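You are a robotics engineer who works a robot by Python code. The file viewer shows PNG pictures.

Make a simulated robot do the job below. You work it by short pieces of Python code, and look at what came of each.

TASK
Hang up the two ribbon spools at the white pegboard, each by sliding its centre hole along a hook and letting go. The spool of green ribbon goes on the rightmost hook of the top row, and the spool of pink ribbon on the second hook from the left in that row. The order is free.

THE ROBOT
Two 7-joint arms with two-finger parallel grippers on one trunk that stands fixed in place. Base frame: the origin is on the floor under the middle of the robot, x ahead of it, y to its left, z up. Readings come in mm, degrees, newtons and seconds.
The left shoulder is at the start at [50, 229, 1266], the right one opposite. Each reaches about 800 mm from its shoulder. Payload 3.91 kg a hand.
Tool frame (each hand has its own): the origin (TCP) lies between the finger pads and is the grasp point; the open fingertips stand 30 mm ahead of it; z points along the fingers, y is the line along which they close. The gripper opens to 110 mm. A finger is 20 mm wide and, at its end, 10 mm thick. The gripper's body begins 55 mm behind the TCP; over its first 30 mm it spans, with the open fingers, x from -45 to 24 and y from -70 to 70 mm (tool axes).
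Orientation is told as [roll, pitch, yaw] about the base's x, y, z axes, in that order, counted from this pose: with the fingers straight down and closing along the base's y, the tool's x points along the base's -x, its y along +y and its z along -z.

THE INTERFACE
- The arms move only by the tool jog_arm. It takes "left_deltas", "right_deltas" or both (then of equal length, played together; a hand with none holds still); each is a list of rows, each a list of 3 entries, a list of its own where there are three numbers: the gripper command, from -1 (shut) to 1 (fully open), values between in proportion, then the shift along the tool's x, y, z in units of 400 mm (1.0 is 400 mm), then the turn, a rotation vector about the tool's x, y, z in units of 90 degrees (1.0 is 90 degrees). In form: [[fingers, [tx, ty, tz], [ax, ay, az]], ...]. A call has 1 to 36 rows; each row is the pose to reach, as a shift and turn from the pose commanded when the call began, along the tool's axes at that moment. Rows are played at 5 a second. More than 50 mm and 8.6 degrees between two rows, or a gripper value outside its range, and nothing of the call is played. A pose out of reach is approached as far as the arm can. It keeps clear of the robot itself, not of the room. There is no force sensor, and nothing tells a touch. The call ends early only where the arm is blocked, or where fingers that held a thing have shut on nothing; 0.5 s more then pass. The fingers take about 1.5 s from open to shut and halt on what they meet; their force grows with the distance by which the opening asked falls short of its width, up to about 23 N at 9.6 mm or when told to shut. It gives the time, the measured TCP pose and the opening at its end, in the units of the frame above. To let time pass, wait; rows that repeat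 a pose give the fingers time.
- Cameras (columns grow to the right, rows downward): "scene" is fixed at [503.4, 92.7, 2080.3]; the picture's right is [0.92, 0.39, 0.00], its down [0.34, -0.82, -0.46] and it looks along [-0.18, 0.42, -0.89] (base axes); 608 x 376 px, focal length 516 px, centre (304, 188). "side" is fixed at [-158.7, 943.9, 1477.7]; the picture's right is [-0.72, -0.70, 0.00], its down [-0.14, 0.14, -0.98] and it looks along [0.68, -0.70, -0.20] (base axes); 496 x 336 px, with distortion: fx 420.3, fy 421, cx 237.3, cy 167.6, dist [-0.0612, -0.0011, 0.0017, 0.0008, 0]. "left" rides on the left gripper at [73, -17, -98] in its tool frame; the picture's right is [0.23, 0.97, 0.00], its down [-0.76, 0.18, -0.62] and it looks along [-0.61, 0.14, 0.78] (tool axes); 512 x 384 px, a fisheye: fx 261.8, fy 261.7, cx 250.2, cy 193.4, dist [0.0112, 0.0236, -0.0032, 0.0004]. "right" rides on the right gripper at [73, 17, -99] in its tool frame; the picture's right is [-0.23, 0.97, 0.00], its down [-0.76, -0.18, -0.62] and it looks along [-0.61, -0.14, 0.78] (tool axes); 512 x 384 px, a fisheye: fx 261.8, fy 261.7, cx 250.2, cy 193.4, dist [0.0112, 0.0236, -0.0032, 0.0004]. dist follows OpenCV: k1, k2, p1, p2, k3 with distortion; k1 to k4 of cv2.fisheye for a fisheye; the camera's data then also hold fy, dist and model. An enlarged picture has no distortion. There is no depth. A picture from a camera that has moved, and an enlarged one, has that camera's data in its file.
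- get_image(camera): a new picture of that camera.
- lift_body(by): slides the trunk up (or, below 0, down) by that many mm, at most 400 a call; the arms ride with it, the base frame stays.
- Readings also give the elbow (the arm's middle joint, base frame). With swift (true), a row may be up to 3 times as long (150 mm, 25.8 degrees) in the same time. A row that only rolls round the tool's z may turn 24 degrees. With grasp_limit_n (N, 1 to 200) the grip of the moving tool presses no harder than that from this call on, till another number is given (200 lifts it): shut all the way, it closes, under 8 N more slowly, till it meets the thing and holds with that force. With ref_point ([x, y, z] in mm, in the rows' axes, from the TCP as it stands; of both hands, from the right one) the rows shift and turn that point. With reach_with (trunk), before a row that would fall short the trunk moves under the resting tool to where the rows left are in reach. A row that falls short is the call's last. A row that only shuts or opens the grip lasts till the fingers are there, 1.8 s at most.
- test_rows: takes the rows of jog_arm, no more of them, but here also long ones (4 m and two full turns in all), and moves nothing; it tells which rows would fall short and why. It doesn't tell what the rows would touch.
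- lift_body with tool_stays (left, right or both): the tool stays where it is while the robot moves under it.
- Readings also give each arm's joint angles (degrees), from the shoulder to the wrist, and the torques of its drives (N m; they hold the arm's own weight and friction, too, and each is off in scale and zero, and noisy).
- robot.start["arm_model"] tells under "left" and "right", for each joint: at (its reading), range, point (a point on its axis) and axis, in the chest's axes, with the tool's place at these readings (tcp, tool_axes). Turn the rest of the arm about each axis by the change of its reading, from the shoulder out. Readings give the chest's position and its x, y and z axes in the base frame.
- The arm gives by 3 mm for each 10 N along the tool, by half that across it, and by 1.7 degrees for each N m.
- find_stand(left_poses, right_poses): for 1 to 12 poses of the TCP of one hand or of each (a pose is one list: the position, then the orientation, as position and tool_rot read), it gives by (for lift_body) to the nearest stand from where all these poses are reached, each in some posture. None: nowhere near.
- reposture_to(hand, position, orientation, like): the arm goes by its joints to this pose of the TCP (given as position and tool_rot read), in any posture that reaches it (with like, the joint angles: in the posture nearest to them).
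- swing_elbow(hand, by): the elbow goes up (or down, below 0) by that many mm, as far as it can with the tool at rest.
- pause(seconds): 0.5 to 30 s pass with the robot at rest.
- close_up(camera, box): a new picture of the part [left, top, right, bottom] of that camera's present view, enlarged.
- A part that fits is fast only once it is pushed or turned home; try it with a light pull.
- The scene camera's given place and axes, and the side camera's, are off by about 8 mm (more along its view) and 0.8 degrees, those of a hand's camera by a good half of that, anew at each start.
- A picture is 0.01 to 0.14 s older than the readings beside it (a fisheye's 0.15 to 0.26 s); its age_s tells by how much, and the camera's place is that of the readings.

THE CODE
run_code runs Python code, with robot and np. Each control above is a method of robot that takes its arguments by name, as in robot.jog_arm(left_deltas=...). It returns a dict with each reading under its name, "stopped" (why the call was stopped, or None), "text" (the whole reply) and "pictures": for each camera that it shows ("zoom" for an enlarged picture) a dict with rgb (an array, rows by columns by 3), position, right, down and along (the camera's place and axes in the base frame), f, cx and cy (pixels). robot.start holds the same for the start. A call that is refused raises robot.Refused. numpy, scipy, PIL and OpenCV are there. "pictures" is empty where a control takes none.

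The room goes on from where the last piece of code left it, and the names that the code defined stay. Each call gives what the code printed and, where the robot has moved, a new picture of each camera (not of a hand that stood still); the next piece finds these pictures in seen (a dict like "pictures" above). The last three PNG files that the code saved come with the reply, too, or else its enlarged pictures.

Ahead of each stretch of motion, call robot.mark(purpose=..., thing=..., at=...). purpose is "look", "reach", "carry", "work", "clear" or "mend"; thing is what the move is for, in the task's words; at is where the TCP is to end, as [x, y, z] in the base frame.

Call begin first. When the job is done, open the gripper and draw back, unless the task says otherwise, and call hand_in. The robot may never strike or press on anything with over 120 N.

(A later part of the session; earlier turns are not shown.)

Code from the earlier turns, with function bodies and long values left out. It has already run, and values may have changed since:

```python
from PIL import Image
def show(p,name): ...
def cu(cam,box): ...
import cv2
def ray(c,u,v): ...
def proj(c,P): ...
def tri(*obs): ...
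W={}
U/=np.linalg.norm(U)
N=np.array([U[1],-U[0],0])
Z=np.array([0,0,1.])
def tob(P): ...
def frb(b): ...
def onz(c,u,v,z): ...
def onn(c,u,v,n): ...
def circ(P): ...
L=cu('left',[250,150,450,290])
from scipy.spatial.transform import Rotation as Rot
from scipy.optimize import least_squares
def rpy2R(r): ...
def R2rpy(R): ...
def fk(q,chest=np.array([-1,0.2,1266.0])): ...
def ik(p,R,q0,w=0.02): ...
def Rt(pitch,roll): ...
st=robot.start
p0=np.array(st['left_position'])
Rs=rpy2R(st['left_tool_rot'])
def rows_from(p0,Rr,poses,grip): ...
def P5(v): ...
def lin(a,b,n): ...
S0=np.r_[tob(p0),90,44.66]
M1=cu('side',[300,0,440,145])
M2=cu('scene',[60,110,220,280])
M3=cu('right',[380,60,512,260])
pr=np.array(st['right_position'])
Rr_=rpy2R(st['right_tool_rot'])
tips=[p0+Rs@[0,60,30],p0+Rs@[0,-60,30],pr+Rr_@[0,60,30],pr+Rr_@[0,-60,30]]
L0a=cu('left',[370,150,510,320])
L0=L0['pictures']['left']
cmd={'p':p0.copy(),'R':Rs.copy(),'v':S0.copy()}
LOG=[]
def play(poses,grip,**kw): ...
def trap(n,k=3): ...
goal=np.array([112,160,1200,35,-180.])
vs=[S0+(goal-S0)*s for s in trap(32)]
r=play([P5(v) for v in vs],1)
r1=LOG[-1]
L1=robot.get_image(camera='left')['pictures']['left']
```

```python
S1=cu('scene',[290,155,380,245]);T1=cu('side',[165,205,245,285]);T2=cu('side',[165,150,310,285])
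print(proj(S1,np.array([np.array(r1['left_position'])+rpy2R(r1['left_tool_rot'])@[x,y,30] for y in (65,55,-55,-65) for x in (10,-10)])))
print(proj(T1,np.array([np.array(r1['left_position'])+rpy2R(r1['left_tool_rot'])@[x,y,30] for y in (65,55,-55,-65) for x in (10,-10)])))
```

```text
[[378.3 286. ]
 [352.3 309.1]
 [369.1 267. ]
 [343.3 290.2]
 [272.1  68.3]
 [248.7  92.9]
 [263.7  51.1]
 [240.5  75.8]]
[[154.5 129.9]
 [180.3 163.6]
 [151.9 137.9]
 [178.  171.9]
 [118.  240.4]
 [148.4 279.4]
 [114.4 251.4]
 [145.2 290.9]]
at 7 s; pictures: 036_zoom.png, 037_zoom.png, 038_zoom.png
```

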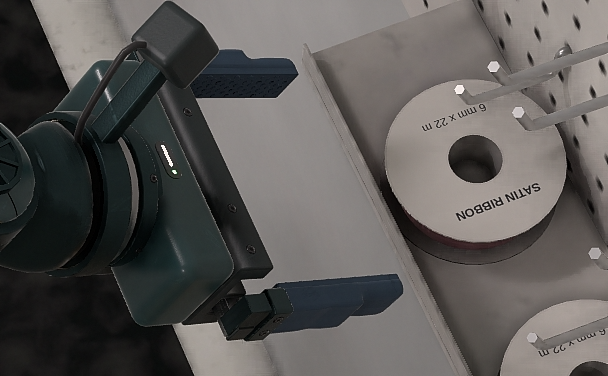

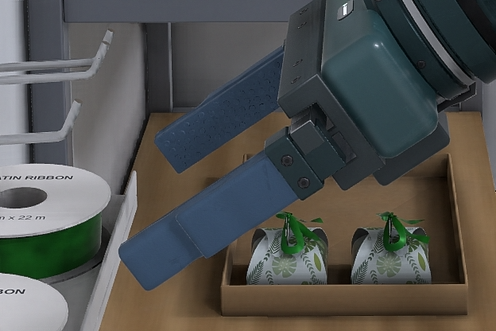

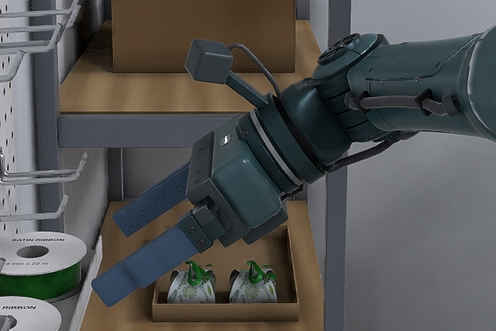

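```python
from scipy import ndimage as ndi
def blobs(c,amin=6,amax=1500,k=41,th=0.62):
    g=cv2.GaussianBlur(cv2.cvtColor(c['rgb'],cv2.COLOR_RGB2GRAY),(0,0),1.0)
    bg=cv2.medianBlur(g,k).astype(float);ra=g/np.maximum(bg,1)
    m=(ra<th)&(bg>70);lab,n=ndi.label(m);out=[]
    for i,s in enumerate(ndi.find_objects(lab)):
        mm=lab[s]==i+1;a=mm.sum()
        if a<amin or a>amax or s[0].start==0 or s[1].start==0 or s[0].stop==g.shape[0] or s[1].stop==g.shape[1]: continue
        if a/mm.size<0.4 or max(mm.shape)>4.5*min(mm.shape): continue
        w=(th-ra[s])*mm;yy,xx=np.mgrid[s];out.append(((xx*w).sum()/w.sum(),(yy*w).sum()/w.sum()))
    return np.array(out)
def adj(c,d):
    M=np.c_[c['right'],c['down'],c['along']];M2=M@Rot.from_rotvec(np.radians(d[3:])).as_matrix()
    o=dict(c);o['position']=c['position']+M@d[:3];o['right'],o['down'],o['along']=M2.T;return o
views={}
def addv(name,c,cam,pose): views[name]=(c,cam,pose)
for n_ in 'A B C G H S1'.split(): addv(n_,globals()[n_],'scene',None)
for n_ in 'D E F I J K T1 M1'.split(): addv(n_,globals()[n_],'side',None)
for n_ in 'L L0a L0b L0c'.split(): addv(n_,globals()[n_],'left',0)
for n_ in 'L1a L1b L1c'.split(): addv(n_,globals()[n_],'left',1)
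POSES={0:(p0,Rs),1:(np.array(r1['left_position']),rpy2R(r1['left_tool_rot']))}
free={'H1tip':[('A',187,85),('D',213,200),('L0a',224,282)],'H2tip':[('A',210,238),('D',332,150)],'H5tip':[('C',297,191),('F',428,84),('H',476,236)],
'H4tip':[('B',281,316),('F',424,117)],'H3atip':[('B',180,129),('F',377,166)],
'H2bend':[('A',222,253),('D',313,195)],'H5bend':[('C',305,200),('F',403,134)],'H2root':[('A',371,209),('D',135,204)],'H5root':[('C',468,137),('F',213,144)],
'pink':[('G',294,185),('I',229,197),('L1a',259.5,336)],'green':[('H',286.5,184),('I',295,61),('L1b',119,333),('L0b',270,283)],
'L2tip':[('G',269,75),('E',282,85),('L1a',237,252)],'L3tip':[('H',186,103),('J',323,189),('L1b',179,326)],'L3bend':[('H',203,116),('J',303,237),('L1b',145,330)],
'L4atip':[('C',208,290),('J',358,112),('L1b',366,370)],'L4btip':[('C',233,336),('J',368,95),('L1b',409,379)],
'L1atip':[('A',106,275),('L1c',149,238)],'L1btip':[('A',124,310),('E',296,180),('L1c',227,257)]}
fing=[('S1',1,[10,55,30],397,274),('S1',1,[10,-55,30],298,74),('S1',1,[-10,-55,30],276,97),
('T1',1,[10,55,30],154,138),('T1',1,[-10,55,30],179,173),('T1',1,[10,-65,30],117,251),('T1',1,[-10,-65,30],148,291),
('M1',0,[0,60,30],152,298),('M1',0,[0,-60,30],230,287),
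('L',0,[10,55,30],184,127),('L',0,[-10,55,30],159,174),('L0c',0,[10,-55,30],132,135),('L0c',0,[-10,-55,30],132,179)]
grid0=[('A',0,0,308,44),('A',3,0,388,176),('C',13,0,492,113),('D',0,0,45,202),('D',3,0,118,155),('F',13,0,194,90),('B',4,-6,251,111),('E',4,-6,146,87),('L1a',4,-6,266,82),('L1b',9,-6,164,171),('L0a',0,0,223,315)]
grid=list(grid0)
X={'board':np.array([0,0,1340,0,25.0,0,0]),'scene':np.zeros(6),'side':np.zeros(6),'left':np.zeros(6)}
def bframe(b):
    Rb=Rot.from_rotvec(np.radians(b[3])*Z+np.radians(b[5])*U+np.radians(b[6])*N).as_matrix()
    return frb(b[:3]),Rb@U,Rb@N,Rb@Z
def camx(n,X):
    c,cam,po=views[n]
    return adj(c,X[cam]+(X['v%d'%po] if po is not None else 0))
def solve(verbose=True):
    global X
    for k in POSES: X.setdefault('v%d'%k,np.zeros(6))
    for k,o in free.items():
        if k not in X: X[k]=tri(*[(camx(n,X),u,v) for n,u,v in o])[0]
    ks=list(X);sz=np.cumsum([0]+[len(X[k]) for k in ks])
    un=lambda x:{k:x[sz[i]:sz[i+1]] for i,k in enumerate(ks)}
    gv={n:np.array([g[1:] for g in grid if g[0]==n],float) for n in views if any(g[0]==n for g in grid)}
    def f(x,rep=False):
        Y=un(x);cs={n:camx(n,Y) for n in views};o,u,nn,z=bframe(Y['board']);s=Y['board'][4];res=[]
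        for n,g in gv.items():
            e=proj(cs[n],o+s*(np.outer(g[:,0],u)+np.outer(g[:,1],z)))-g[:,2:];res.append(e.ravel()/1.0)
            if rep: print(n,len(g),np.round(np.sqrt((e**2).mean()),2),end='; ')
        for k,ob in free.items():
            es=[(proj(cs[n],Y[k])[0]-[a,b]) for n,a,b in ob];res+= [e/1.5 for e in es]
            if rep: print('\n',k,tob(Y[k]),np.array(es).ravel(),end='')
        for n,po,t,a,b in fing:
            e=proj(cs[n],POSES[po][0]+POSES[po][1]@t)[0]-[a,b];res.append(e/2)
            if rep: print('\n fing',n,t,e,end='')
        res+=[Y['scene']/[8,8,12,.8,.8,.8],Y['side']/[8,8,12,.8,.8,.8],Y['left']/[4,4,6,.5,.5,.5],Y['board'][5:]/0.05]
        for k in POSES: res.append(Y['v%d'%k]/[.5,.5,.5,.15,.15,.15])
        return np.concatenate(res)
    s=least_squares(f,np.concatenate([X[k] for k in ks]),loss='soft_l1',f_scale=1.5,x_scale='jac',max_nfev=40);X=un(s.x)
    if verbose:
        f(s.x,True);print()
        for k in ks:
            if k not in free: print(k,np.round(X[k],2).tolist())
def match(names,tol=3.0):
    global grid
    grid=[g for g in grid if g[0] not in names]
    o,u,nn,z=bframe(X['board']);s=X['board'][4]
    for n in names:
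        c=camx(n,X)
        for a,b in blobs(c,k=61 if views[n][1]=='left' else 31):
            p,d=ray(c,a,b);t=((o-p)@nn)/(d@nn);P=p+d*t-o;i,j=P@u/s,P@z/s
            if t>0 and -4<i<17 and -14<j<2.5 and s*np.hypot(i-round(i),j-round(j))<tol: grid.append((n,round(i),round(j),a,b))
solve(False)
gn=['A','B','C','D','E','F','J','K','L0a','L0b','L','L1a','L1b','L1c']
match(gn,5);solve(False);match(gn,2);solve()
```

```text
A 92 0.32; B 87 0.68; C 72 0.68; D 87 0.63; E 49 0.75; F 41 1.15; J 48 0.74; K 21 1.34; L 65 0.17; L0a 79 0.16; L0b 18 0.75; L1a 25 0.43; L1b 51 0.32; L1c 39 0.97; 
 H1tip [  -9.9   62.2 1342.1] [ 0.2 -0.9  0.4  0.2 -0.7  0.1]
 H2tip [  66.8   86.8 1343.3] [ 0. -0.  0.  0.]
 H5tip [ 320.9   85.4 1343.9] [ 0.3  0.4 -1.9 -0.5 -1.1  0.3]
 H4tip [ 244.8   96.3 1344.5] [-0.4  0.3 -0.4 -0.2]
 H3atip [ 157.4   96.3 1344.5] [ 0.2 -0.1  0.2  0.1]
 H2bend [  65.5   78.9 1325.8] [-0.1  0.1 -0.1 -0.1]
 H5bend [ 320.5   77.1 1325.7] [ 1.1 -0.7  1.2  0.4]
 H2root [  67.     9.  1321.9] [-0.5  0.4 -0.5 -0.3]
 H5root [ 320.9    8.2 1322.5] [-2.1  1.5 -2.5 -0.8]
 pink [ 105.8   52.6 1134.1] [ 0.   0.   0.2  0.1  0.  -0.3]
 green [ 235.8   51.8 1134.3] [ 0.3 -0.5 -0.2 -0.5 -0.1  0.3 -0.7 -0.8]
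 L2tip [  91.5   62.  1188.1] [ -2.6   1.1   0.2   4.5   1.2 -18.4]
 L3tip [ 219.4   85.9 1191.6] [ 0.2  0.6  0.9 -0.5 -1.2 -1.2]
 L3bend [ 219.1   77.5 1173.4] [ 0.   0.3 -0.3 -1.  -1.1  0.4]
 L4atip [ 310.2   85.3 1191.4] [ 0.8 -0.   1.9 -0.2 -0.6 -0.9]
 L4btip [ 332.2   85.4 1191.8] [-0.3  0.4 -0.1 -0.7 -0.5 -0.2]
 L1atip [ -19.7   87.9 1192.1] [-0. -0.  0. -0.]
 L1btip [   1.9   87.6 1191.3] [ 0.1 -0.  -0.1 -0.1 -0.1  0.2]
 fing S1 [10, 55, 30] [-1.1 -2.7]
 fing S1 [10, -55, 30] [1.2 0.4]
 fing S1 [-10, -55, 30] [-0.1  1.7]
 fing T1 [10, 55, 30] [-0.3  0.2]
 fing T1 [-10, 55, 30] [ 0.5 -1.1]
 fing T1 [10, -65, 30] [ 0.1 -0.6]
 fing T1 [-10, -65, 30] [-0.5 -1.5]
 fing M1 [0, 60, 30] [ 0.1 -0.5]
 fing M1 [0, -60, 30] [-1. -1.]
 fing L [10, 55, 30] [-4.  -1.6]
 fing L [-10, 55, 30] [-5.4  1. ]
 fing L0c [10, -55, 30] [0.5 0.3]
 fing L0c [-10, -55, 30] [-0.1  4.4]
board [-9.88, 4.4, 1341.46, 0.32, 25.41, -0.01, 0.04]
scene [-5.76, -3.49, -11.13, -0.05, -0.43, 0.08]
side [-0.4, -1.86, -8.4, -0.01, 0.04, -0.05]
left [-1.55, -0.93, -12.21, -0.31, 0.25, 0.33]
v0 [-1.1, 0.12, 1.12, 0.02, 0.11, -0.18]
v1 [0.98, -0.13, -1.53, -0.05, -0.08, 0.25]
at 7 s; pictures: none, as the robot has not moved
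```

```python
free['L2tip']=[('G',269,75),('E',282,85)]
solve(False)
o,u,nn,z=bframe(X['board']);O=o*[1,1,0];U=u*[1,1,0];U/=np.linalg.norm(U);N=np.array([U[1],-U[0],0])
X['board'][:4]=[0,0,o[2],0]
for k in free: print(k,tob(X[k]))
cx=lambda n:camx(n,X)
zt=1134.2
print('pink',circ([tob(onz(cx('G'),*p,zt)) for p in [(150,190),(438,190),(294,316),(295,59)]]))
print('pinkhole',circ([tob(onz(cx('G'),*p,zt)) for p in [(251,185),(337,185),(294,147),(294,223)]]))
print('green',circ([tob(onz(cx('H'),*p,zt)) for p in [(134,188),(439,188),(287,329),(285,44)]]))
def draw(c,curves,name,scale=2):
    im=cv2.resize(c['rgb'],None,fx=scale,fy=scale,interpolation=cv2.INTER_CUBIC)
    for P,col in curves:
        for a,b in proj(c,np.array(P)):
            if abs(a)<5000 and abs(b)<5000: cv2.circle(im,(int(round((a+.5)*scale-.5)),int(round((b+.5)*scale-.5))),1,col,-1)
    Image.fromarray(im).save(name)
th=np.linspace(0,2*np.pi,60,endpoint=False)
def ring(c,a,r):
    e1=np.cross(a,[0.3,0.5,0.1]);e1/=np.linalg.norm(e1);e2=np.cross(a,e1);return c+r*(np.outer(np.cos(th),e1)+np.outer(np.sin(th),e2))
print('lip left end',[ (tob(a),b) for a,b in [tri((cx('S1'),304,44),(cx('K'),414,247),(cx('L1c'),300,414))]])
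print('shelf back left',[ (tob(a),b) for a,b in [tri((cx('B'),159,60),(cx('K'),113,287),(cx('L1a'),34,229))]])
cur=[]
for k in('pink','green'): cur+=[(ring(X[k],Z,45),(255,0,0)),(ring(X[k]-28*Z,Z,45),(0,255,255)),(ring(X[k],Z,13.5),(255,0,0)),(ring(X[k]-28*Z,Z,13.5),(0,255,255)),(ring(X[k]-27*Z,Z,39.5),(255,255,0))]
draw(cx('L1a'),cur,'a.png');draw(cx('I'),cur,'b.png')
```

```text
H1tip [  -0.4   57.8 1342.1]
H2tip [  76.2   82.9 1343.4]
H5tip [ 330.3   82.8 1343.9]
H4tip [ 254.2   93.3 1344.5]
H3atip [ 166.8   92.8 1344.5]
H2bend [  75.    75.  1325.8]
H5bend [ 330.    74.5 1325.7]
H2root [  76.9    5.1 1321.9]
H5root [ 330.7    5.7 1322.4]
pink [ 115.4   48.9 1134.1]
green [ 245.5   48.8 1134.3]
L2tip [ 101.8   57.9 1189.8]
L3tip [ 228.8   82.7 1191.6]
L3bend [ 228.6   74.4 1173.3]
L4atip [ 319.6   82.7 1191.3]
L4btip [ 341.6   82.9 1191.8]
L1atip [ -10.3   83.5 1192. ]
L1btip [  11.3   83.2 1191.3]
pink (array([115.3,  49. ]), np.float64(90.33023149586207), array([-0., -0.,  0.,  0.]))
pinkhole (array([115.3,  48.8]), np.float64(26.845632471888706), array([ 0.1,  0.1, -0.1, -0.1]))
green (array([245.4,  48.9]), np.float64(90.44281994336204), array([ 0.1,  0.1, -0.1, -0.1]))
lip left end [(array([  15.9,   97.2, 1119.8]), [0.0, 0.7, 0.7])]
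shelf back left [(array([  16.8,    0. , 1105.6]), [0.7, 0.7, 0.1])]
at 7 s; pictures: a.png, b.png
```

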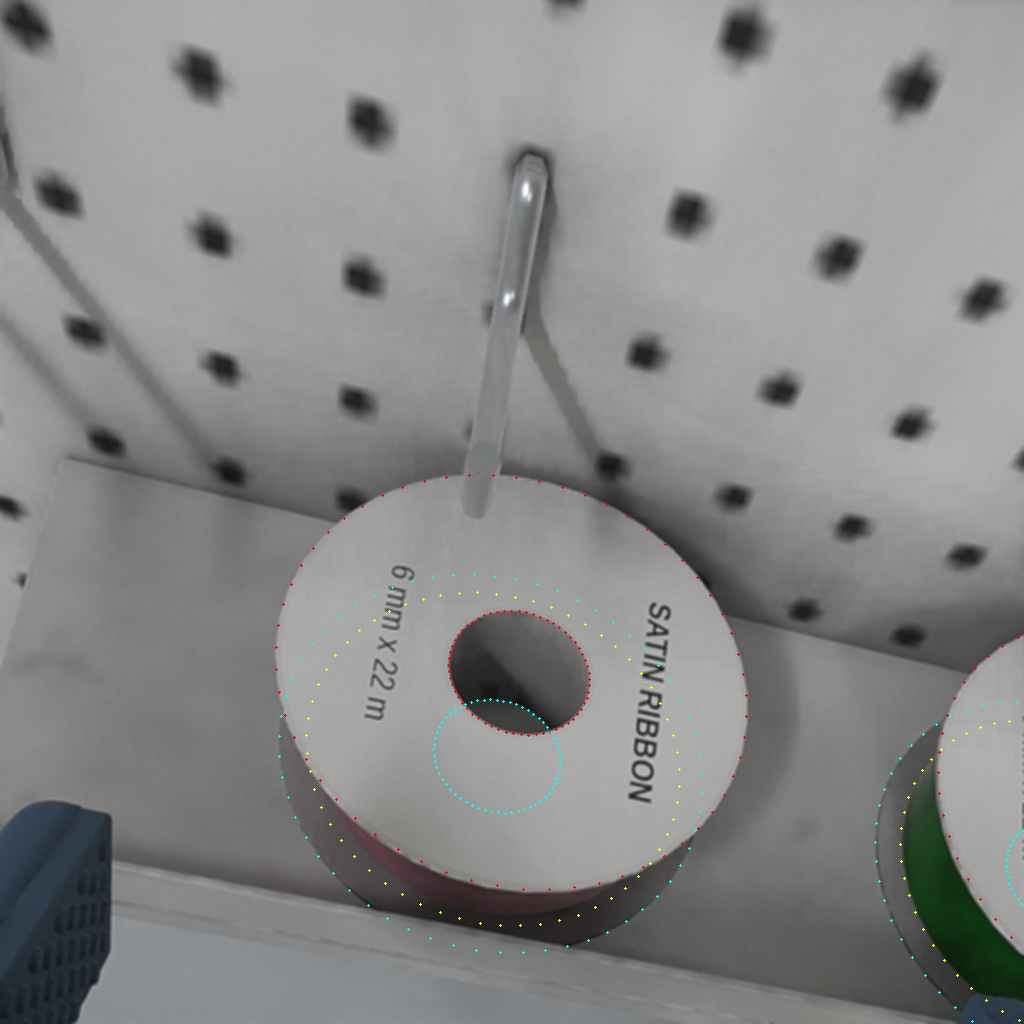

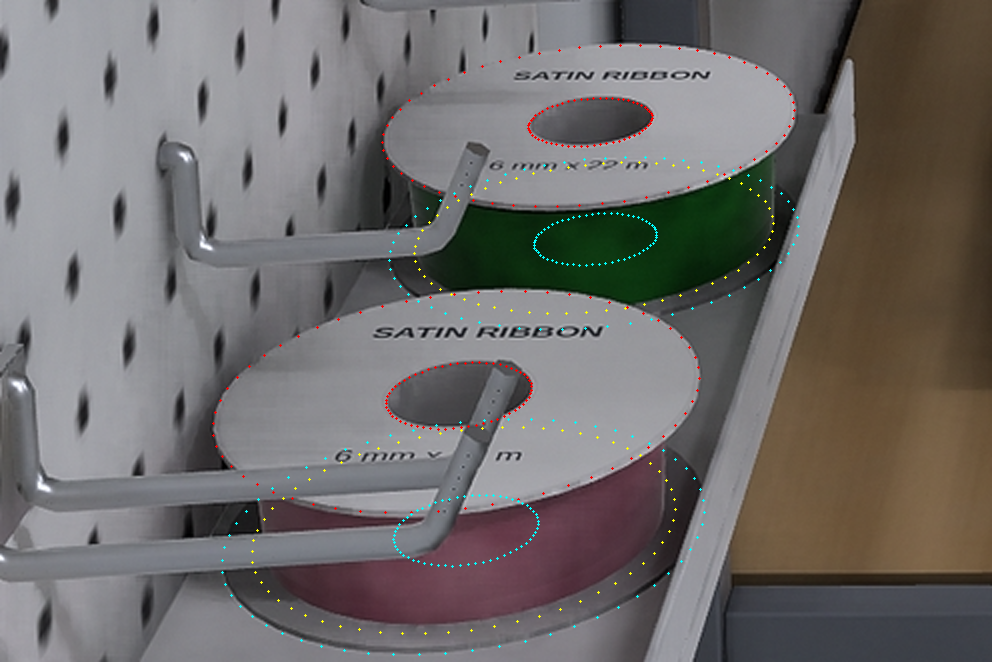

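```python
def blend(r,k=0.6):
    cmd['p']=cmd['p']+k*(np.array(r['left_position'])-cmd['p'])
    cmd['R']=cmd['R']@Rot.from_rotvec(k*Rot.from_matrix(cmd['R'].T@rpy2R(r['left_tool_rot'])).as_rotvec()).as_matrix()
blend(r1)
v0=np.r_[tob(cmd['p']),35,-180];print(v0)
gp=np.array([115.4,63.2,1141.0,35,-180])
vs=[v0+(gp-v0)*s for s in trap(8)]
r2=play([P5(v) for v in vs],1)
L2a=cu('left',[130,50,380,290]);T3=cu('side',[85,235,215,325])
```

```text
[ 121.5  156.1 1200.7   35.  -180. ]
stopped None t 8.7 tcp [ 114.9   61.5 1140.7] aim [ 115.4   63.2 1141. ] rot err [0.04, 0.0, 0.04] open 110.0
 q [27.8, 102.3, -38.6, 115.0, -141.5, 59.7, 85.8] tq [4.67, 9.52, 9.3, -0.73, -1.03, 0.0, 0.0] chest [-0.9, 0.3, 1266.3]
at 9 s; pictures: scene, left, side, 040_zoom.png, 041_zoom.png
```

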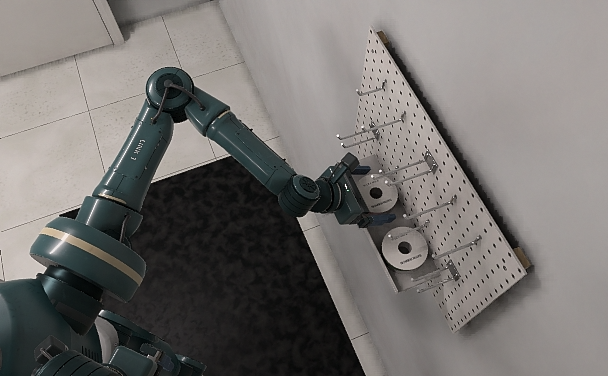

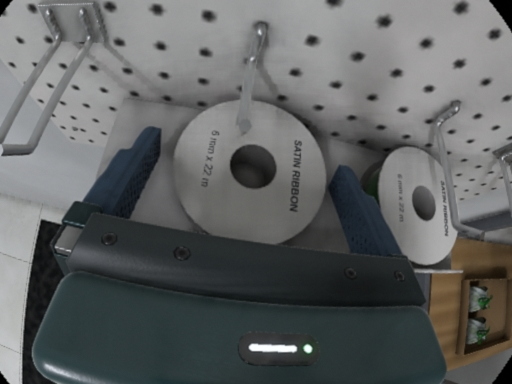

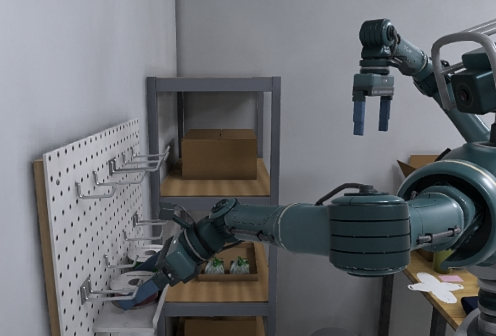

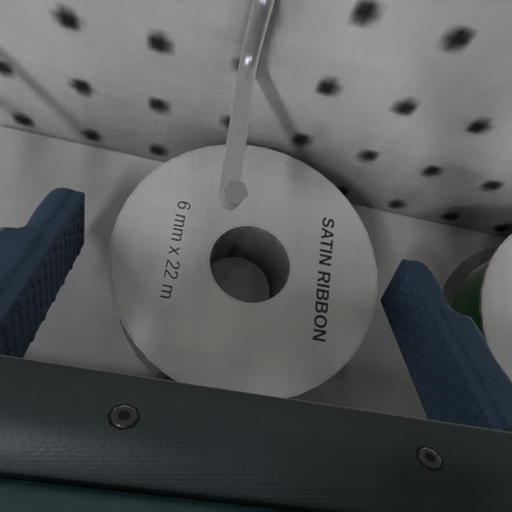

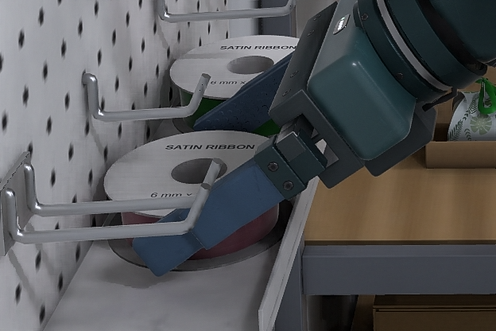

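```python
def pose_of(r): return (np.array(r['left_position']),rpy2R(r['left_tool_rot']))
POSES[2]=pose_of(r2);addv('L2a',L2a,'left',2);addv('T3',T3,'side',None)
L2b=cu('left',[270,0,470,150]);addv('L2b',L2b,'left',2);L2c=cu('left',[70,0,270,130]);addv('L2c',L2c,'left',2)
print(proj(cx('L2a'),X['pink']),proj(cx('L2a'),X['L2tip']))
free['pink'].append(('L2a',250,264));free['L2tip'].append(('L2a',235,192))
match(['L2a','L2b','L2c'],4);solve(False);match(['L2a','L2b','L2c'],1.5);solve(False)
for k in ['board','left','v0','v1','v2']: print(k,np.round(X[k],2).tolist())
print('pink in tool',POSES[2][1].T@(X['pink']-POSES[2][0]))
blend(r2,0.5)
r3=play([(cmd['p'],cmd['R'])],-1,grasp_limit_n=20)
L3a=cu('left',[130,50,380,290]);T4=cu('side',[85,235,215,325])
```

```text
Traceback (most recent call last):
  File "code16", line 5, in <module>
    print(proj(cx('L2a'),X['pink']),proj(cx('L2a'),X['L2tip']))
               ~~^^^^^^^
  File "code14", line 7, in <lambda>
    cx=lambda n:camx(n,X)
                ~~~~^^^^^
  File "code13", line 42, in camx
    return adj(c,X[cam]+(X['v%d'%po] if po is not None else 0))
                         ~^^^^^^^^^^
KeyError: 'v2'
at 9 s; pictures: 043_zoom.png, 044_zoom.png
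```

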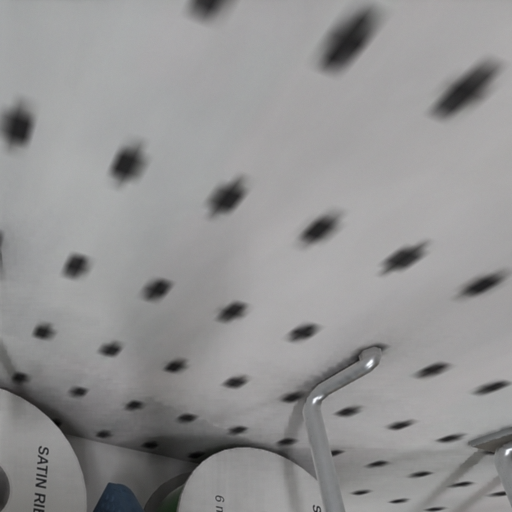

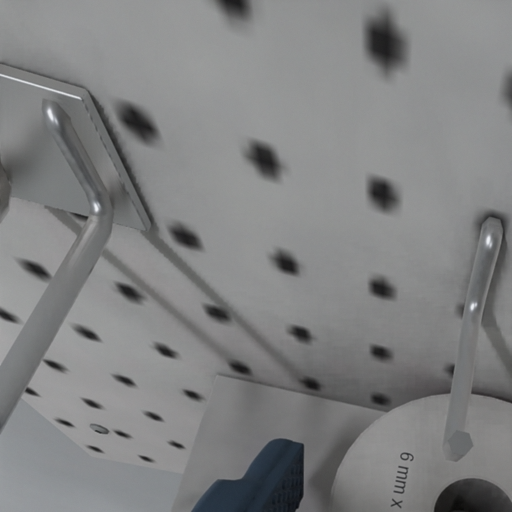

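```python
X['v2']=np.zeros(6)
print(proj(cx('L2a'),X['pink']),proj(cx('L2a'),X['L2tip']))
free['pink'].append(('L2a',250,264));free['L2tip'].append(('L2a',235,192))
match(['L2a','L2b','L2c'],4);solve(False);match(['L2a','L2b','L2c'],1.5);solve(False)
for k in ['board','left','v0','v1','v2']: print(k,np.round(X[k],2).tolist())
pt=POSES[2][1].T@(X['pink']-POSES[2][0]);print('pink in tool',pt)
assert abs(pt[1])<3 and abs(pt[0])<5 and 8<pt[2]<20
blend(r2,0.5)
r3=play([(cmd['p'],cmd['R'])],-1,grasp_limit_n=20)
L3a=cu('left',[130,50,380,290]);T4=cu('side',[85,235,215,325])
```

```text
[[252.9 269.4]] [[239.3 201.6]]
board [-0.35, -0.29, 1341.65, 0.01, 25.44, -0.02, 0.04]
left [-1.31, -0.33, -13.0, -0.29, 0.3, 0.21]
v0 [-1.24, -0.14, 1.33, 0.04, 0.06, -0.07]
v1 [0.59, -0.72, -0.83, -0.02, -0.14, 0.37]
v2 [0.16, 1.33, -0.15, -0.04, 0.09, -0.12]
pink in tool [ 1.9  0.3 14.3]
stopped None t 9.9 tcp [ 115.    61.5 1140.8] aim [ 115.1   62.3 1140.8] rot err [0.02, 0.0, 0.02] open 89.3
 q [27.8, 102.2, -38.6, 115.0, -141.6, 59.7, 85.8] tq [5.0, 9.17, 9.05, -1.02, -0.91, -0.03, 0.03] chest [-1.0, 0.2, 1266.3]
at 10 s; pictures: scene, left, side, 046_zoom.png, 047_zoom.png
```

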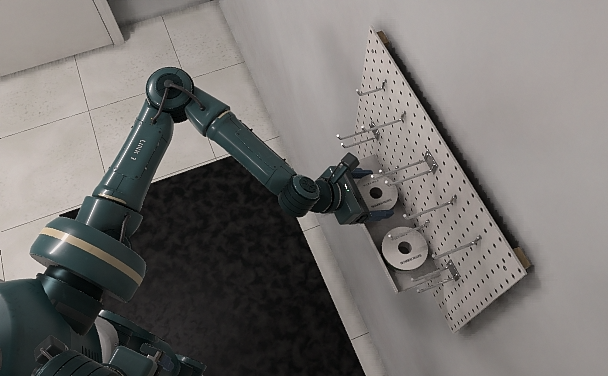

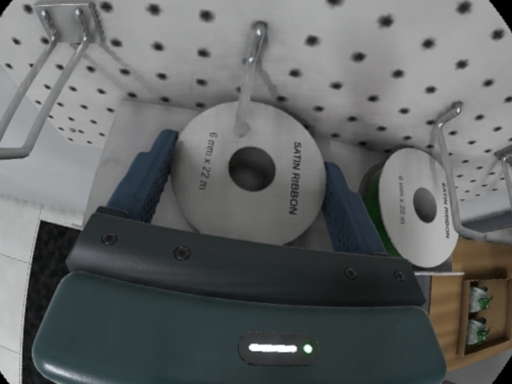

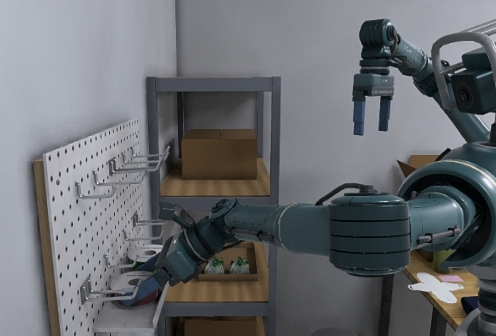

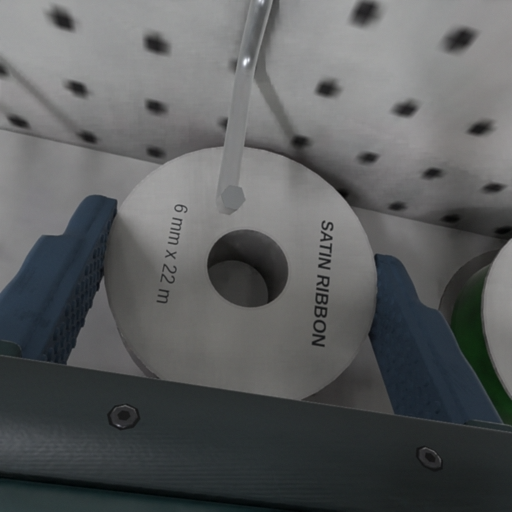

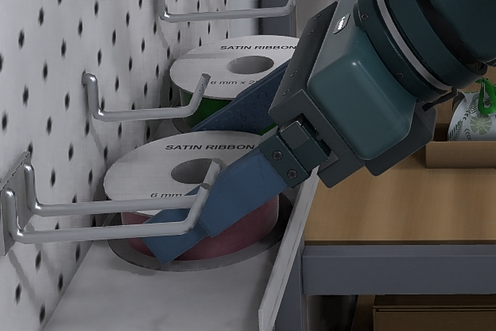

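```python
POSES[2]=pose_of(r3);addv('L2a',L3a,'left',2);addv('L2b',cu('left',[270,0,470,150]),'left',2);addv('L2c',cu('left',[70,0,270,130]),'left',2)
free['pink'][-1]=('L2a',247.5,268);free['L2tip'][-1]=('L2a',232,196)
match(['L2a','L2b','L2c'],4);solve(False);match(['L2a','L2b','L2c'],1.5);solve(False)
for k in ['board','left','v0','v1','v2']: print(k,np.round(X[k],2).tolist())
for k in ['H2tip','H2bend','H2root','H5tip','H5bend','H5root','green','pink']: print(k,tob(X[k]))
ref=POSES[2][1].T@(X['pink']-POSES[2][0]);print('ref',ref);ref[1]=0
axt=POSES[2][1].T@Z
def seg(a,b,d=2): a=np.array(a,float);b=np.array(b,float);return np.linspace(a,b,int(np.linalg.norm(b-a)/d)+2)
def hook(u,ntip,z0): 
    zb=z0-19.5+(ntip-13)*0.052
    return np.vstack([seg([u,5,z0],[u,5,z0-19.5]),seg([u,5,z0-19.5],[u,ntip-8.2,zb]),seg([u,ntip-8.2,zb],[u,ntip,zb+18])])
HK={'H1':hook(0,58,1341.5),'H2':hook(76.2,83,1341.5),'H3a':hook(167,93,1341.5),'H3b':hook(189,93,1341.5),'H4':hook(254,93,1341.5),'H5':hook(330.2,83,1341.5),
'L1a':hook(-11,83,1189.2),'L1b':hook(11,83,1189.2),'L2':hook(101.6,58,1189.2),'L3':hook(228.6,83,1189.2),'L4a':hook(319.4,83,1189.2),'L4b':hook(341.4,83,1189.2),'lip':seg([15,95.5,1117.5],[315,95.5,1117.5])}
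def boxd(P,lo_,hi_):
    d=np.maximum(np.array(lo_)-P,P-np.array(hi_));return np.linalg.norm(np.maximum(d,0),axis=1)+np.minimum(d.max(1),0)
def clear(p,R,op,spool=True):
    h=op/2;bx={'f':([-10,h,8],[10,h+10,30]),'f2':([-13,h,-55],[13,h+15,10]),'body':([-26,0,-105],[26,70,-55]),'box':([-58,0,-105],[0,22,-60])};out={}
    for k,Q in HK.items():
        P=((O+Q@np.array([U,N,Z]))-p)@R;Pa=P.copy();Pa[:,1]=abs(Pa[:,1])
        for b,(l,h_) in bx.items(): out[k+'-'+b]=boxd(Pa,l,h_).min()-2.5
        out[k+'-cam']=boxd(P,[20,-45,-135],[105,5,-85]).min()-2.5
        if spool:
            D_=P-ref;a=D_@axt;rr=np.linalg.norm(D_-np.outer(a,axt),axis=1)
            out[k+'-spool']=boxd(np.c_[a,rr],[-28,13.5],[0,45]).min()-2.5
    return [(k,round(float(out[k]),1)) for k in sorted(out,key=out.get)[:2]]
def PR(v):
    R=Rt(v[3],v[4]);return (frb(v[:3])-R@ref,R)
def bez(P,s):
    P=[np.array(p,float) for p in P]
    while len(P)>1: P=[a*(1-s)+b*s for a,b in zip(P[:-1],P[1:])]
    return P[0]
def carry_path(g,pre):
    vs=[g+[0,dn,dz,0,0] for dn,dz in [(0,7),(0,16),(1,22),(10,23),(28,23),(50,23.5),(72,25)]]
    a=vs[-1]
    w=np.r_[.5,.8,np.ones(23),.8,.55,.3,.1];ss=np.cumsum(w)/w.sum()
    for s in ss:
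        p=bez([a[:3],[a[0],215,a[2]+10],[pre[0],190,pre[2]+10],pre[:3]],s)
        vs.append(np.r_[p,a[3:]+(pre[3:]-a[3:])*s])
    return vs
g=np.r_[tob(POSES[2][0]+POSES[2][1]@ref),35,-180];print(g)
a20=np.array([0,np.cos(np.radians(20)),np.sin(np.radians(20))])
mid=(tob(X['H2tip'])+tob(X['H2bend']))/2;mid[0]=76.0
pre=np.r_[mid+a20*(7+28+14),75,0];print(pre)
vs=carry_path(g,pre)
for v in vs: print(v,clear(*PR(v),90))
print(robot.test_rows(left_deltas=rows_from(cmd['p'],cmd['R'],[PR(v) for v in vs],-1))['text'])
Image.fromarray(np.zeros((8,8,3),np.uint8)).save('n.png')
```

```text
board [-0.21, 0.24, 1341.49, 0.06, 25.39, -0.01, 0.03]
left [-1.18, -0.7, -11.16, -0.3, 0.33, 0.2]
v0 [-1.62, -0.02, 0.49, 0.01, 0.09, -0.08]
v1 [0.5, -0.3, -2.53, -0.02, -0.18, 0.34]
v2 [0.26, 0.32, 0.28, -0.02, 0.1, -0.1]
H2tip [  76.1   83.  1343.4]
H2bend [  74.8   75.1 1325.8]
H2root [  76.6    5.2 1322. ]
H5tip [ 329.9   82.7 1343.9]
H5bend [ 329.6   74.4 1325.7]
H5root [ 330.3    5.6 1322.4]
green [ 245.1   48.7 1134.5]
pink [ 115.    49.  1134.3]
ref [ 1.8 -0.  14. ]
[ 115.    49.  1134.3   35.  -180. ]
[  76.   125.1 1351.3   75.     0. ]
[ 115.    49.  1141.3   35.  -180. ] [('lip-spool', -1.0), ('L2-spool', 26.0)]
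[ 115.    49.  1150.3   35.  -180. ] [('lip-spool', 2.5), ('L2-spool', 17.0)]
[ 115.    50.  1156.3   35.  -180. ] [('lip-spool', 8.3), ('L2-spool', 11.1)]
[ 115.    59.  1157.3   35.  -180. ] [('lip-spool', 9.2), ('L2-spool', 10.5)]
[ 115.    77.  1157.3   35.  -180. ] [('lip-spool', 9.2), ('L2-spool', 11.5)]
[ 115.    99.  1157.8   35.  -180. ] [('lip-spool', 9.7), ('L2-spool', 13.0)]
[ 115.   121.  1159.3   35.  -180. ] [('lip-spool', 11.2), ('lip-f', 27.4)]
[ 114.9  126.3 1160.    35.8 -176.5] [('lip-spool', 10.1), ('lip-f', 31.4)]
[ 114.7  134.2 1162.1   37.  -171. ] [('lip-spool', 10.2), ('L2-spool', 38.6)]
[ 114.1  143.2 1165.9   38.5 -164.1] [('lip-spool', 14.7), ('L2-spool', 45.0)]
[ 113.3  151.2 1171.    40.1 -157.2] [('lip-spool', 22.5), ('L2-spool', 49.9)]
[ 112.2  158.2 1177.4   41.6 -150.3] [('lip-spool', 31.5), ('L2-spool', 54.6)]
[ 110.8  164.3 1184.7   43.1 -143.4] [('lip-spool', 40.9), ('L2-spool', 59.3)]
[ 109.3  169.5 1193.    44.7 -136.5] [('lip-spool', 50.4), ('L2-spool', 64.1)]
[ 107.5  173.7 1202.1   46.2 -129.6] [('lip-spool', 59.9), ('L2-spool', 68.0)]
[ 105.6  177.2 1211.8   47.7 -122.6] [('lip-spool', 69.4), ('L2-spool', 71.0)]
[ 103.6  179.8 1222.1   49.3 -115.7] [('L2-spool', 73.7), ('lip-spool', 79.0)]
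[ 101.5  181.6 1232.8   50.8 -108.8] [('L2-spool', 77.0), ('H2-f2', 80.2)]
[  99.3  182.6 1243.7   52.4 -101.9] [('H2-f2', 74.9), ('H2-f', 79.8)]
[  97.1  182.9 1254.8   53.9  -95. ] [('H2-f2', 68.7), ('H2-f', 72.9)]
[  94.9  182.4 1265.8   55.4  -88.1] [('H2-f2', 61.7), ('H2-f', 65.3)]
[  92.6  181.3 1276.8   57.   -81.2] [('H2-f2', 55.5), ('H2-f', 58.7)]
[  90.4  179.5 1287.5   58.5  -74.3] [('H2-f2', 50.4), ('H2-f', 53.8)]
[  88.3  177.  1297.8   60.   -67.4] [('H2-f2', 47.2), ('H2-spool', 50.1)]
[  86.2  174.  1307.6   61.6  -60.5] [('H2-spool', 42.9), ('H2-f2', 46.3)]
[  84.3  170.3 1316.7   63.1  -53.6] [('H2-spool', 37.3), ('H2-f', 47.3)]
[  82.5  166.1 1325.1   64.6  -46.6] [('H2-spool', 33.8), ('H2-f', 47.4)]
[  80.9  161.4 1332.6   66.2  -39.7] [('H2-spool', 32.4), ('H2-f', 47.6)]
[  79.4  156.1 1339.    67.7  -32.8] [('H2-spool', 32.1), ('H2-f', 47.4)]
[  78.2  150.4 1344.2   69.2  -25.9] [('H2-spool', 30.5), ('H3a-f', 46.0)]
[  77.2  144.2 1348.2   70.8  -19. ] [('H2-spool', 27.4), ('H3a-f', 43.1)]
[  76.5  137.6 1350.7   72.3  -12.1] [('H2-spool', 22.9), ('H3a-f', 40.6)]
[  76.2  132.  1351.6   73.5   -6.6] [('H2-spool', 18.7), ('H3a-f', 38.9)]
[  76.   128.  1351.7   74.4   -2.8] [('H2-spool', 15.5), ('H3a-f2', 37.9)]
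[  76.   125.8 1351.4   74.8   -0.7] [('H2-spool', 13.7), ('H3a-f2', 37.0)]
[  76.   125.1 1351.3   75.     0. ] [('H2-spool', 13.0), ('H3a-f2', 36.7)]
every row is in reach
at 10 s; pictures: scene, side, n.png
```

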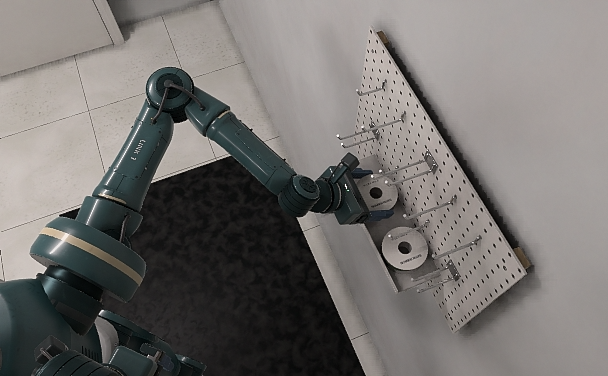

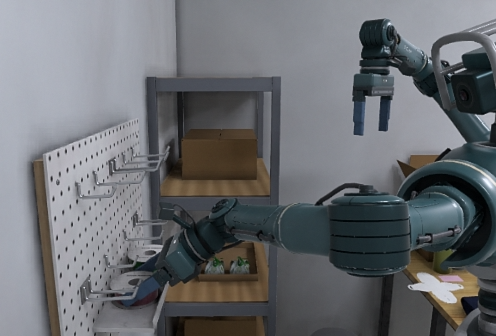

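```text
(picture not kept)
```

```python
import time
vs[0][1]-=0.8;vs[1][1]-=1
robot.mark(purpose='carry',thing='spool of pink ribbon',at=PR([76,46,1313,58,0])[0].tolist())
r4=play([PR(v) for v in vs],-1)
time.sleep(0.5)
L4a=cu('left',[150,70,350,260]);T5=cu('side',[70,135,180,225]);L4b=cu('left',[222,140,282,200])
```

```text
stopped None t 17.6 tcp [  75.   128.1 1365. ] aim [  76.   127.  1365.3] rot err [0.15, -0.2, 0.17] open 89.3
 q [8.4, 126.5, 3.3, 80.6, -64.5, 94.5, -142.9] tq [5.2, 9.33, 7.41, -3.4, -0.32, -0.12, 0.04] chest [-1.1, 0.3, 1266.8]
at 18 s; pictures: scene, left, side, 054_zoom.png, 055_zoom.png, 056_zoom.png
```

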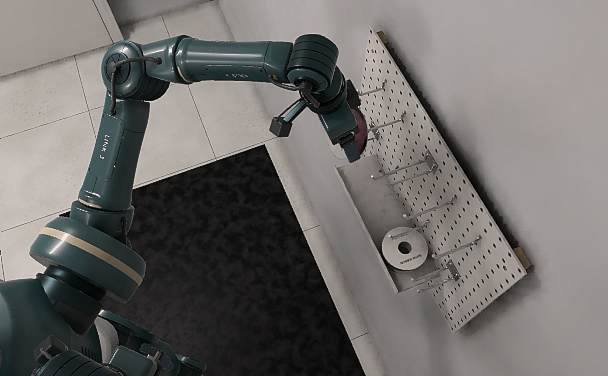

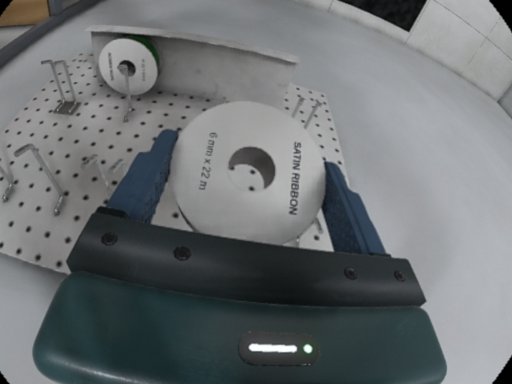

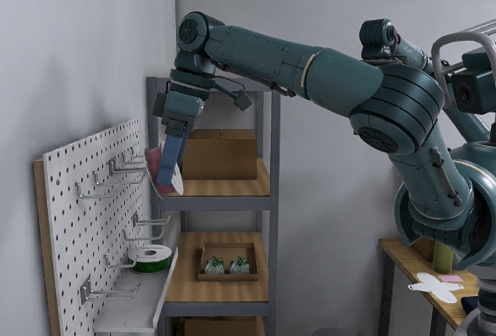

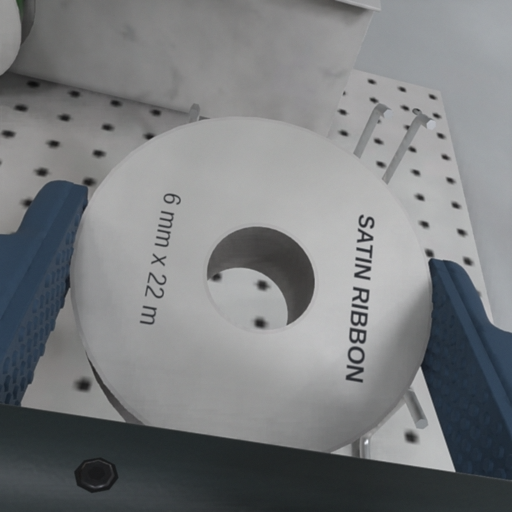

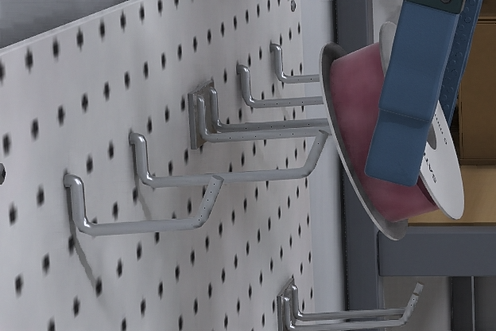

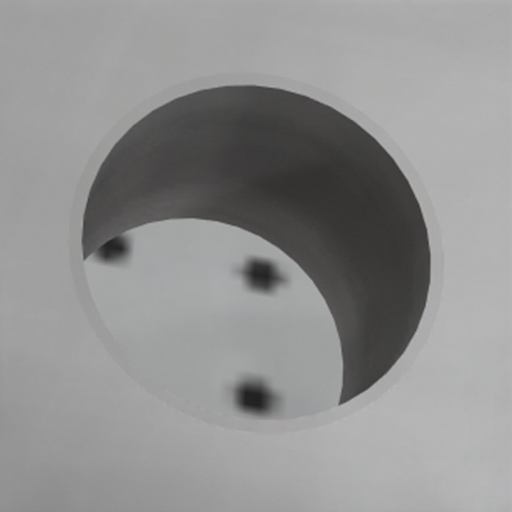

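```python
g4=robot.get_image(camera='left');print(g4.keys())
POSES[3]=pose_of(r4);X['v3']=np.zeros(6)
addv('L4a',cu('left',[150,70,350,260]),'left',3);addv('L4c',cu('left',[20,70,190,240]),'left',3);addv('T5',T5,'side',None);addv('L4b',L4b,'left',3)
S4=cu('scene',[325,85,415,170]);addv('S4',S4,'scene',None)
match(['L4a','L4c'],4);solve(False);match(['L4a','L4c'],1.5);solve(False)
for k in ['board','left','v0','v1','v2','v3']: print(k,np.round(X[k],2).tolist())
def overlay(p,R,hk):
    c=p+R@ref;a=R@axt
    return [(ring(c,a,45),(255,0,0)),(ring(c-28*a,a,45),(0,255,255)),(ring(c,a,13.5),(255,0,0)),(ring(c-28*a,a,13.5),(0,255,255)),(O+HK[hk]@np.array([U,N,Z]),(255,255,0))]
cur=overlay(*POSES[3],'H2')
draw(cx('L4a'),cur,'a.png');draw(cx('T5'),cur,'b.png');draw(cx('S4'),cur,'c.png')
print(tob(POSES[3][0]+POSES[3][1]@ref))
```

```text
dict_keys(['stopped', 'text', 'taken', 'pictures'])
board [-0.51, 0.07, 1341.67, 0.01, 25.39, -0.01, 0.05]
left [-1.57, -0.88, -11.71, -0.3, 0.41, 0.16]
v0 [-1.08, 0.06, 0.69, -0.0, 0.0, -0.04]
v1 [0.52, -0.29, -2.22, -0.03, -0.24, 0.41]
v2 [0.36, 0.32, 0.61, -0.03, 0.04, -0.03]
v3 [-0.16, -0.1, -0.35, 0.03, 0.21, -0.14]
[  75.   126.2 1351.1]
at 18 s; pictures: a.png, b.png, c.png
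```

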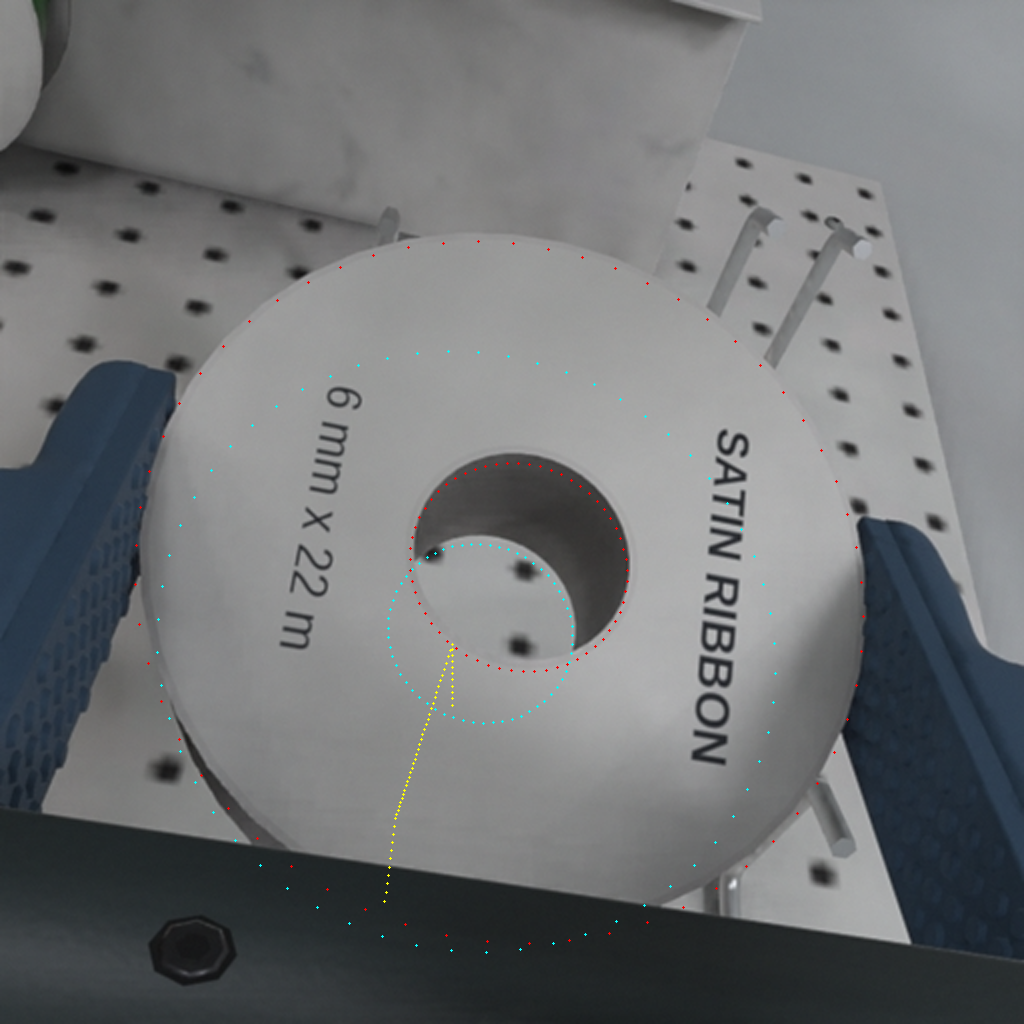

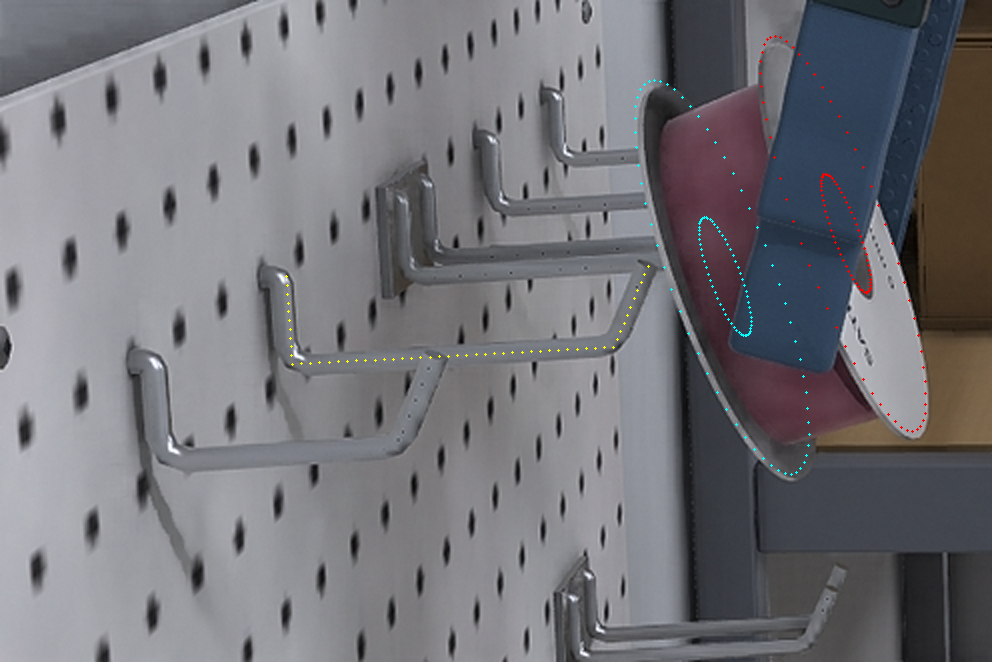

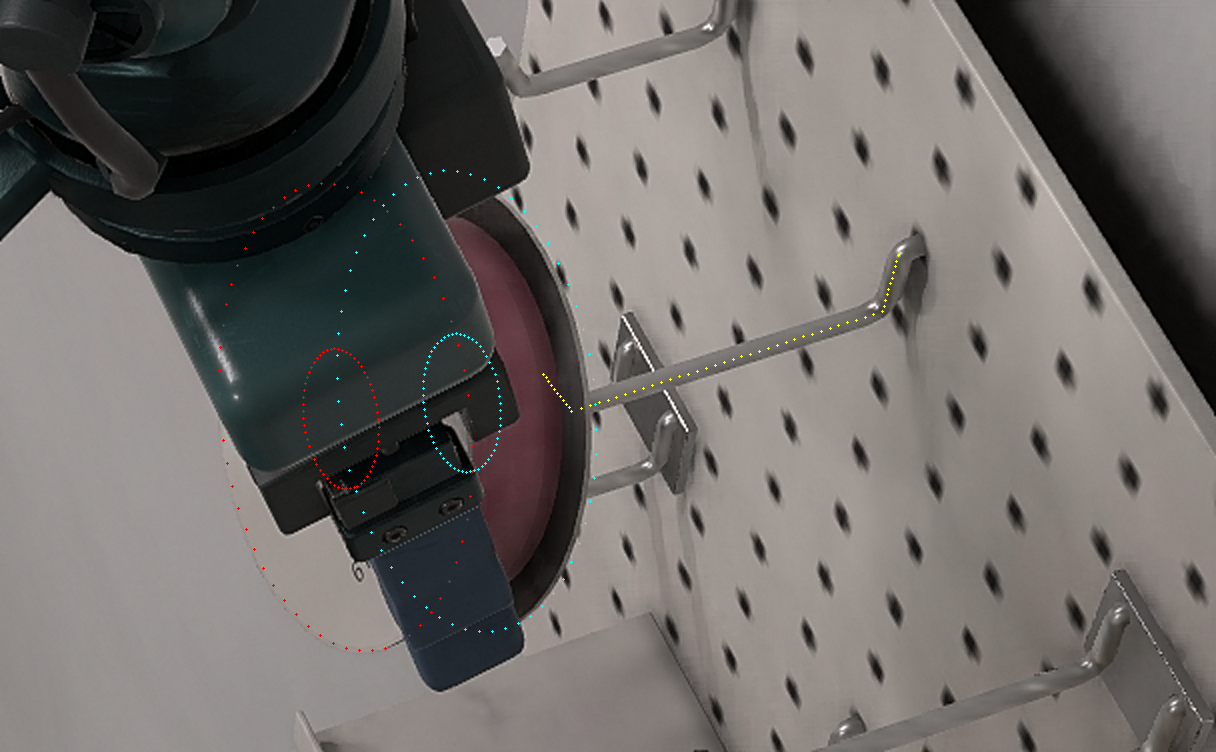

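```python
ref=ref+1.2*np.array([0.574,0,0.819])
HK['H2']=hook(75.7,83,1341.7);HK['H5']=hook(329.6,82.8,1341.9)
def gap(hk,n,z,be):
    Q=HK[hk];a=np.array([np.cos(np.radians(be)),np.sin(np.radians(be))]);D_=Q[:,1:]-[n,z];s=D_@a;t=D_@[-a[1],a[0]]
    return boxd(np.c_[s,t],[-28,13.5],[0,45]).min()-2.5, boxd(np.c_[s,-t],[-28,13.5],[0,45]).min()-2.5
def thread(hk,start,al):
    u=HK[hk][0,0];vs=[]
    for n,be in [(122,20),(116,20),(109,20),(102,20),(95,20),(89,19),(83,17),(77,13),(71,9),(64,5),(57,3),(51,3),(47,3),(46,3),(46,3)]:
        zs=np.arange(1310,1360,.1);gs=np.array([gap(hk,n,z,be) for z in zs])
        z=zs[gs.min(1).argmax()]
        vs.append(np.array([u,n,z,90-al+be,0]))
    for i in range(3): vs[i][2]=vs[3][2]+(vs[i][1]-vs[3][1])*np.tan(np.radians(20))
    for i,dz in zip(range(-5,0),[1.5,4,7,9.3,10.3]): vs[i][2]-=dz
    return vs
vs=thread('H2',None,35)
for v in vs: print(v,np.array(gap('H2',v[1],v[2],v[3]-55)),clear(*PR(v),90))
print(robot.test_rows(left_deltas=rows_from(cmd['p'],cmd['R'],[PR(v) for v in vs],-1))['text'])
```

```text
[  75.7  122.  1351.1   75.     0. ] [10.6 19.5] [('H2-spool', 10.6), ('H3a-f2', 35.7)]
[  75.7  116.  1348.9   75.     0. ] [ 5.9 14.9] [('H2-spool', 5.9), ('H3a-f2', 32.8)]
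[  75.7  109.  1346.3   75.     0. ] [4.5 9.6] [('H2-spool', 4.5), ('H3a-f2', 30.7)]
[  75.7  102.  1343.8   75.     0. ] [4.5 4.5] [('H2-spool', 4.5), ('H3a-f2', 29.6)]
[  75.7   95.  1340.7   75.     0. ] [3.9 3.9] [('H2-spool', 3.9), ('H1-f2', 26.5)]
[  75.7   89.  1338.3   74.     0. ] [3.8 3.8] [('H2-spool', 3.8), ('H1-f2', 21.5)]
[  75.7   83.  1335.9   72.     0. ] [3.8 3.8] [('H2-spool', 3.8), ('H1-f2', 17.4)]
[  75.7   77.  1331.4   68.     0. ] [6.1 6.1] [('H2-spool', 6.1), ('H1-f2', 14.5)]
[  75.7   71.  1327.4   64.     0. ] [9.1 9.2] [('H2-spool', 9.1), ('H1-f2', 13.4)]
[  75.7   64.  1325.8   60.     0. ] [10.5 10.5] [('H2-spool', 10.5), ('H1-f2', 13.2)]
[  75.7   57.  1323.4   58.     0. ] [ 9.5 12.5] [('H2-spool', 9.5), ('H1-f2', 13.2)]
[  75.7   51.  1320.6   58.     0. ] [ 7. 15.] [('H2-spool', 7.0), ('H1-f2', 13.2)]
[  75.7   47.  1317.8   58.     0. ] [ 4.4 17.6] [('H2-spool', 4.4), ('H1-f2', 13.2)]
[  75.7   46.  1316.4   58.     0. ] [ 3.1 18.9] [('H2-spool', 3.1), ('H1-f2', 13.2)]
[  75.7   46.  1315.4   58.     0. ] [ 2.1 19.9] [('H2-spool', 2.1), ('H1-f2', 13.2)]
every row is in reach
at 18 s; pictures: scene, side
```

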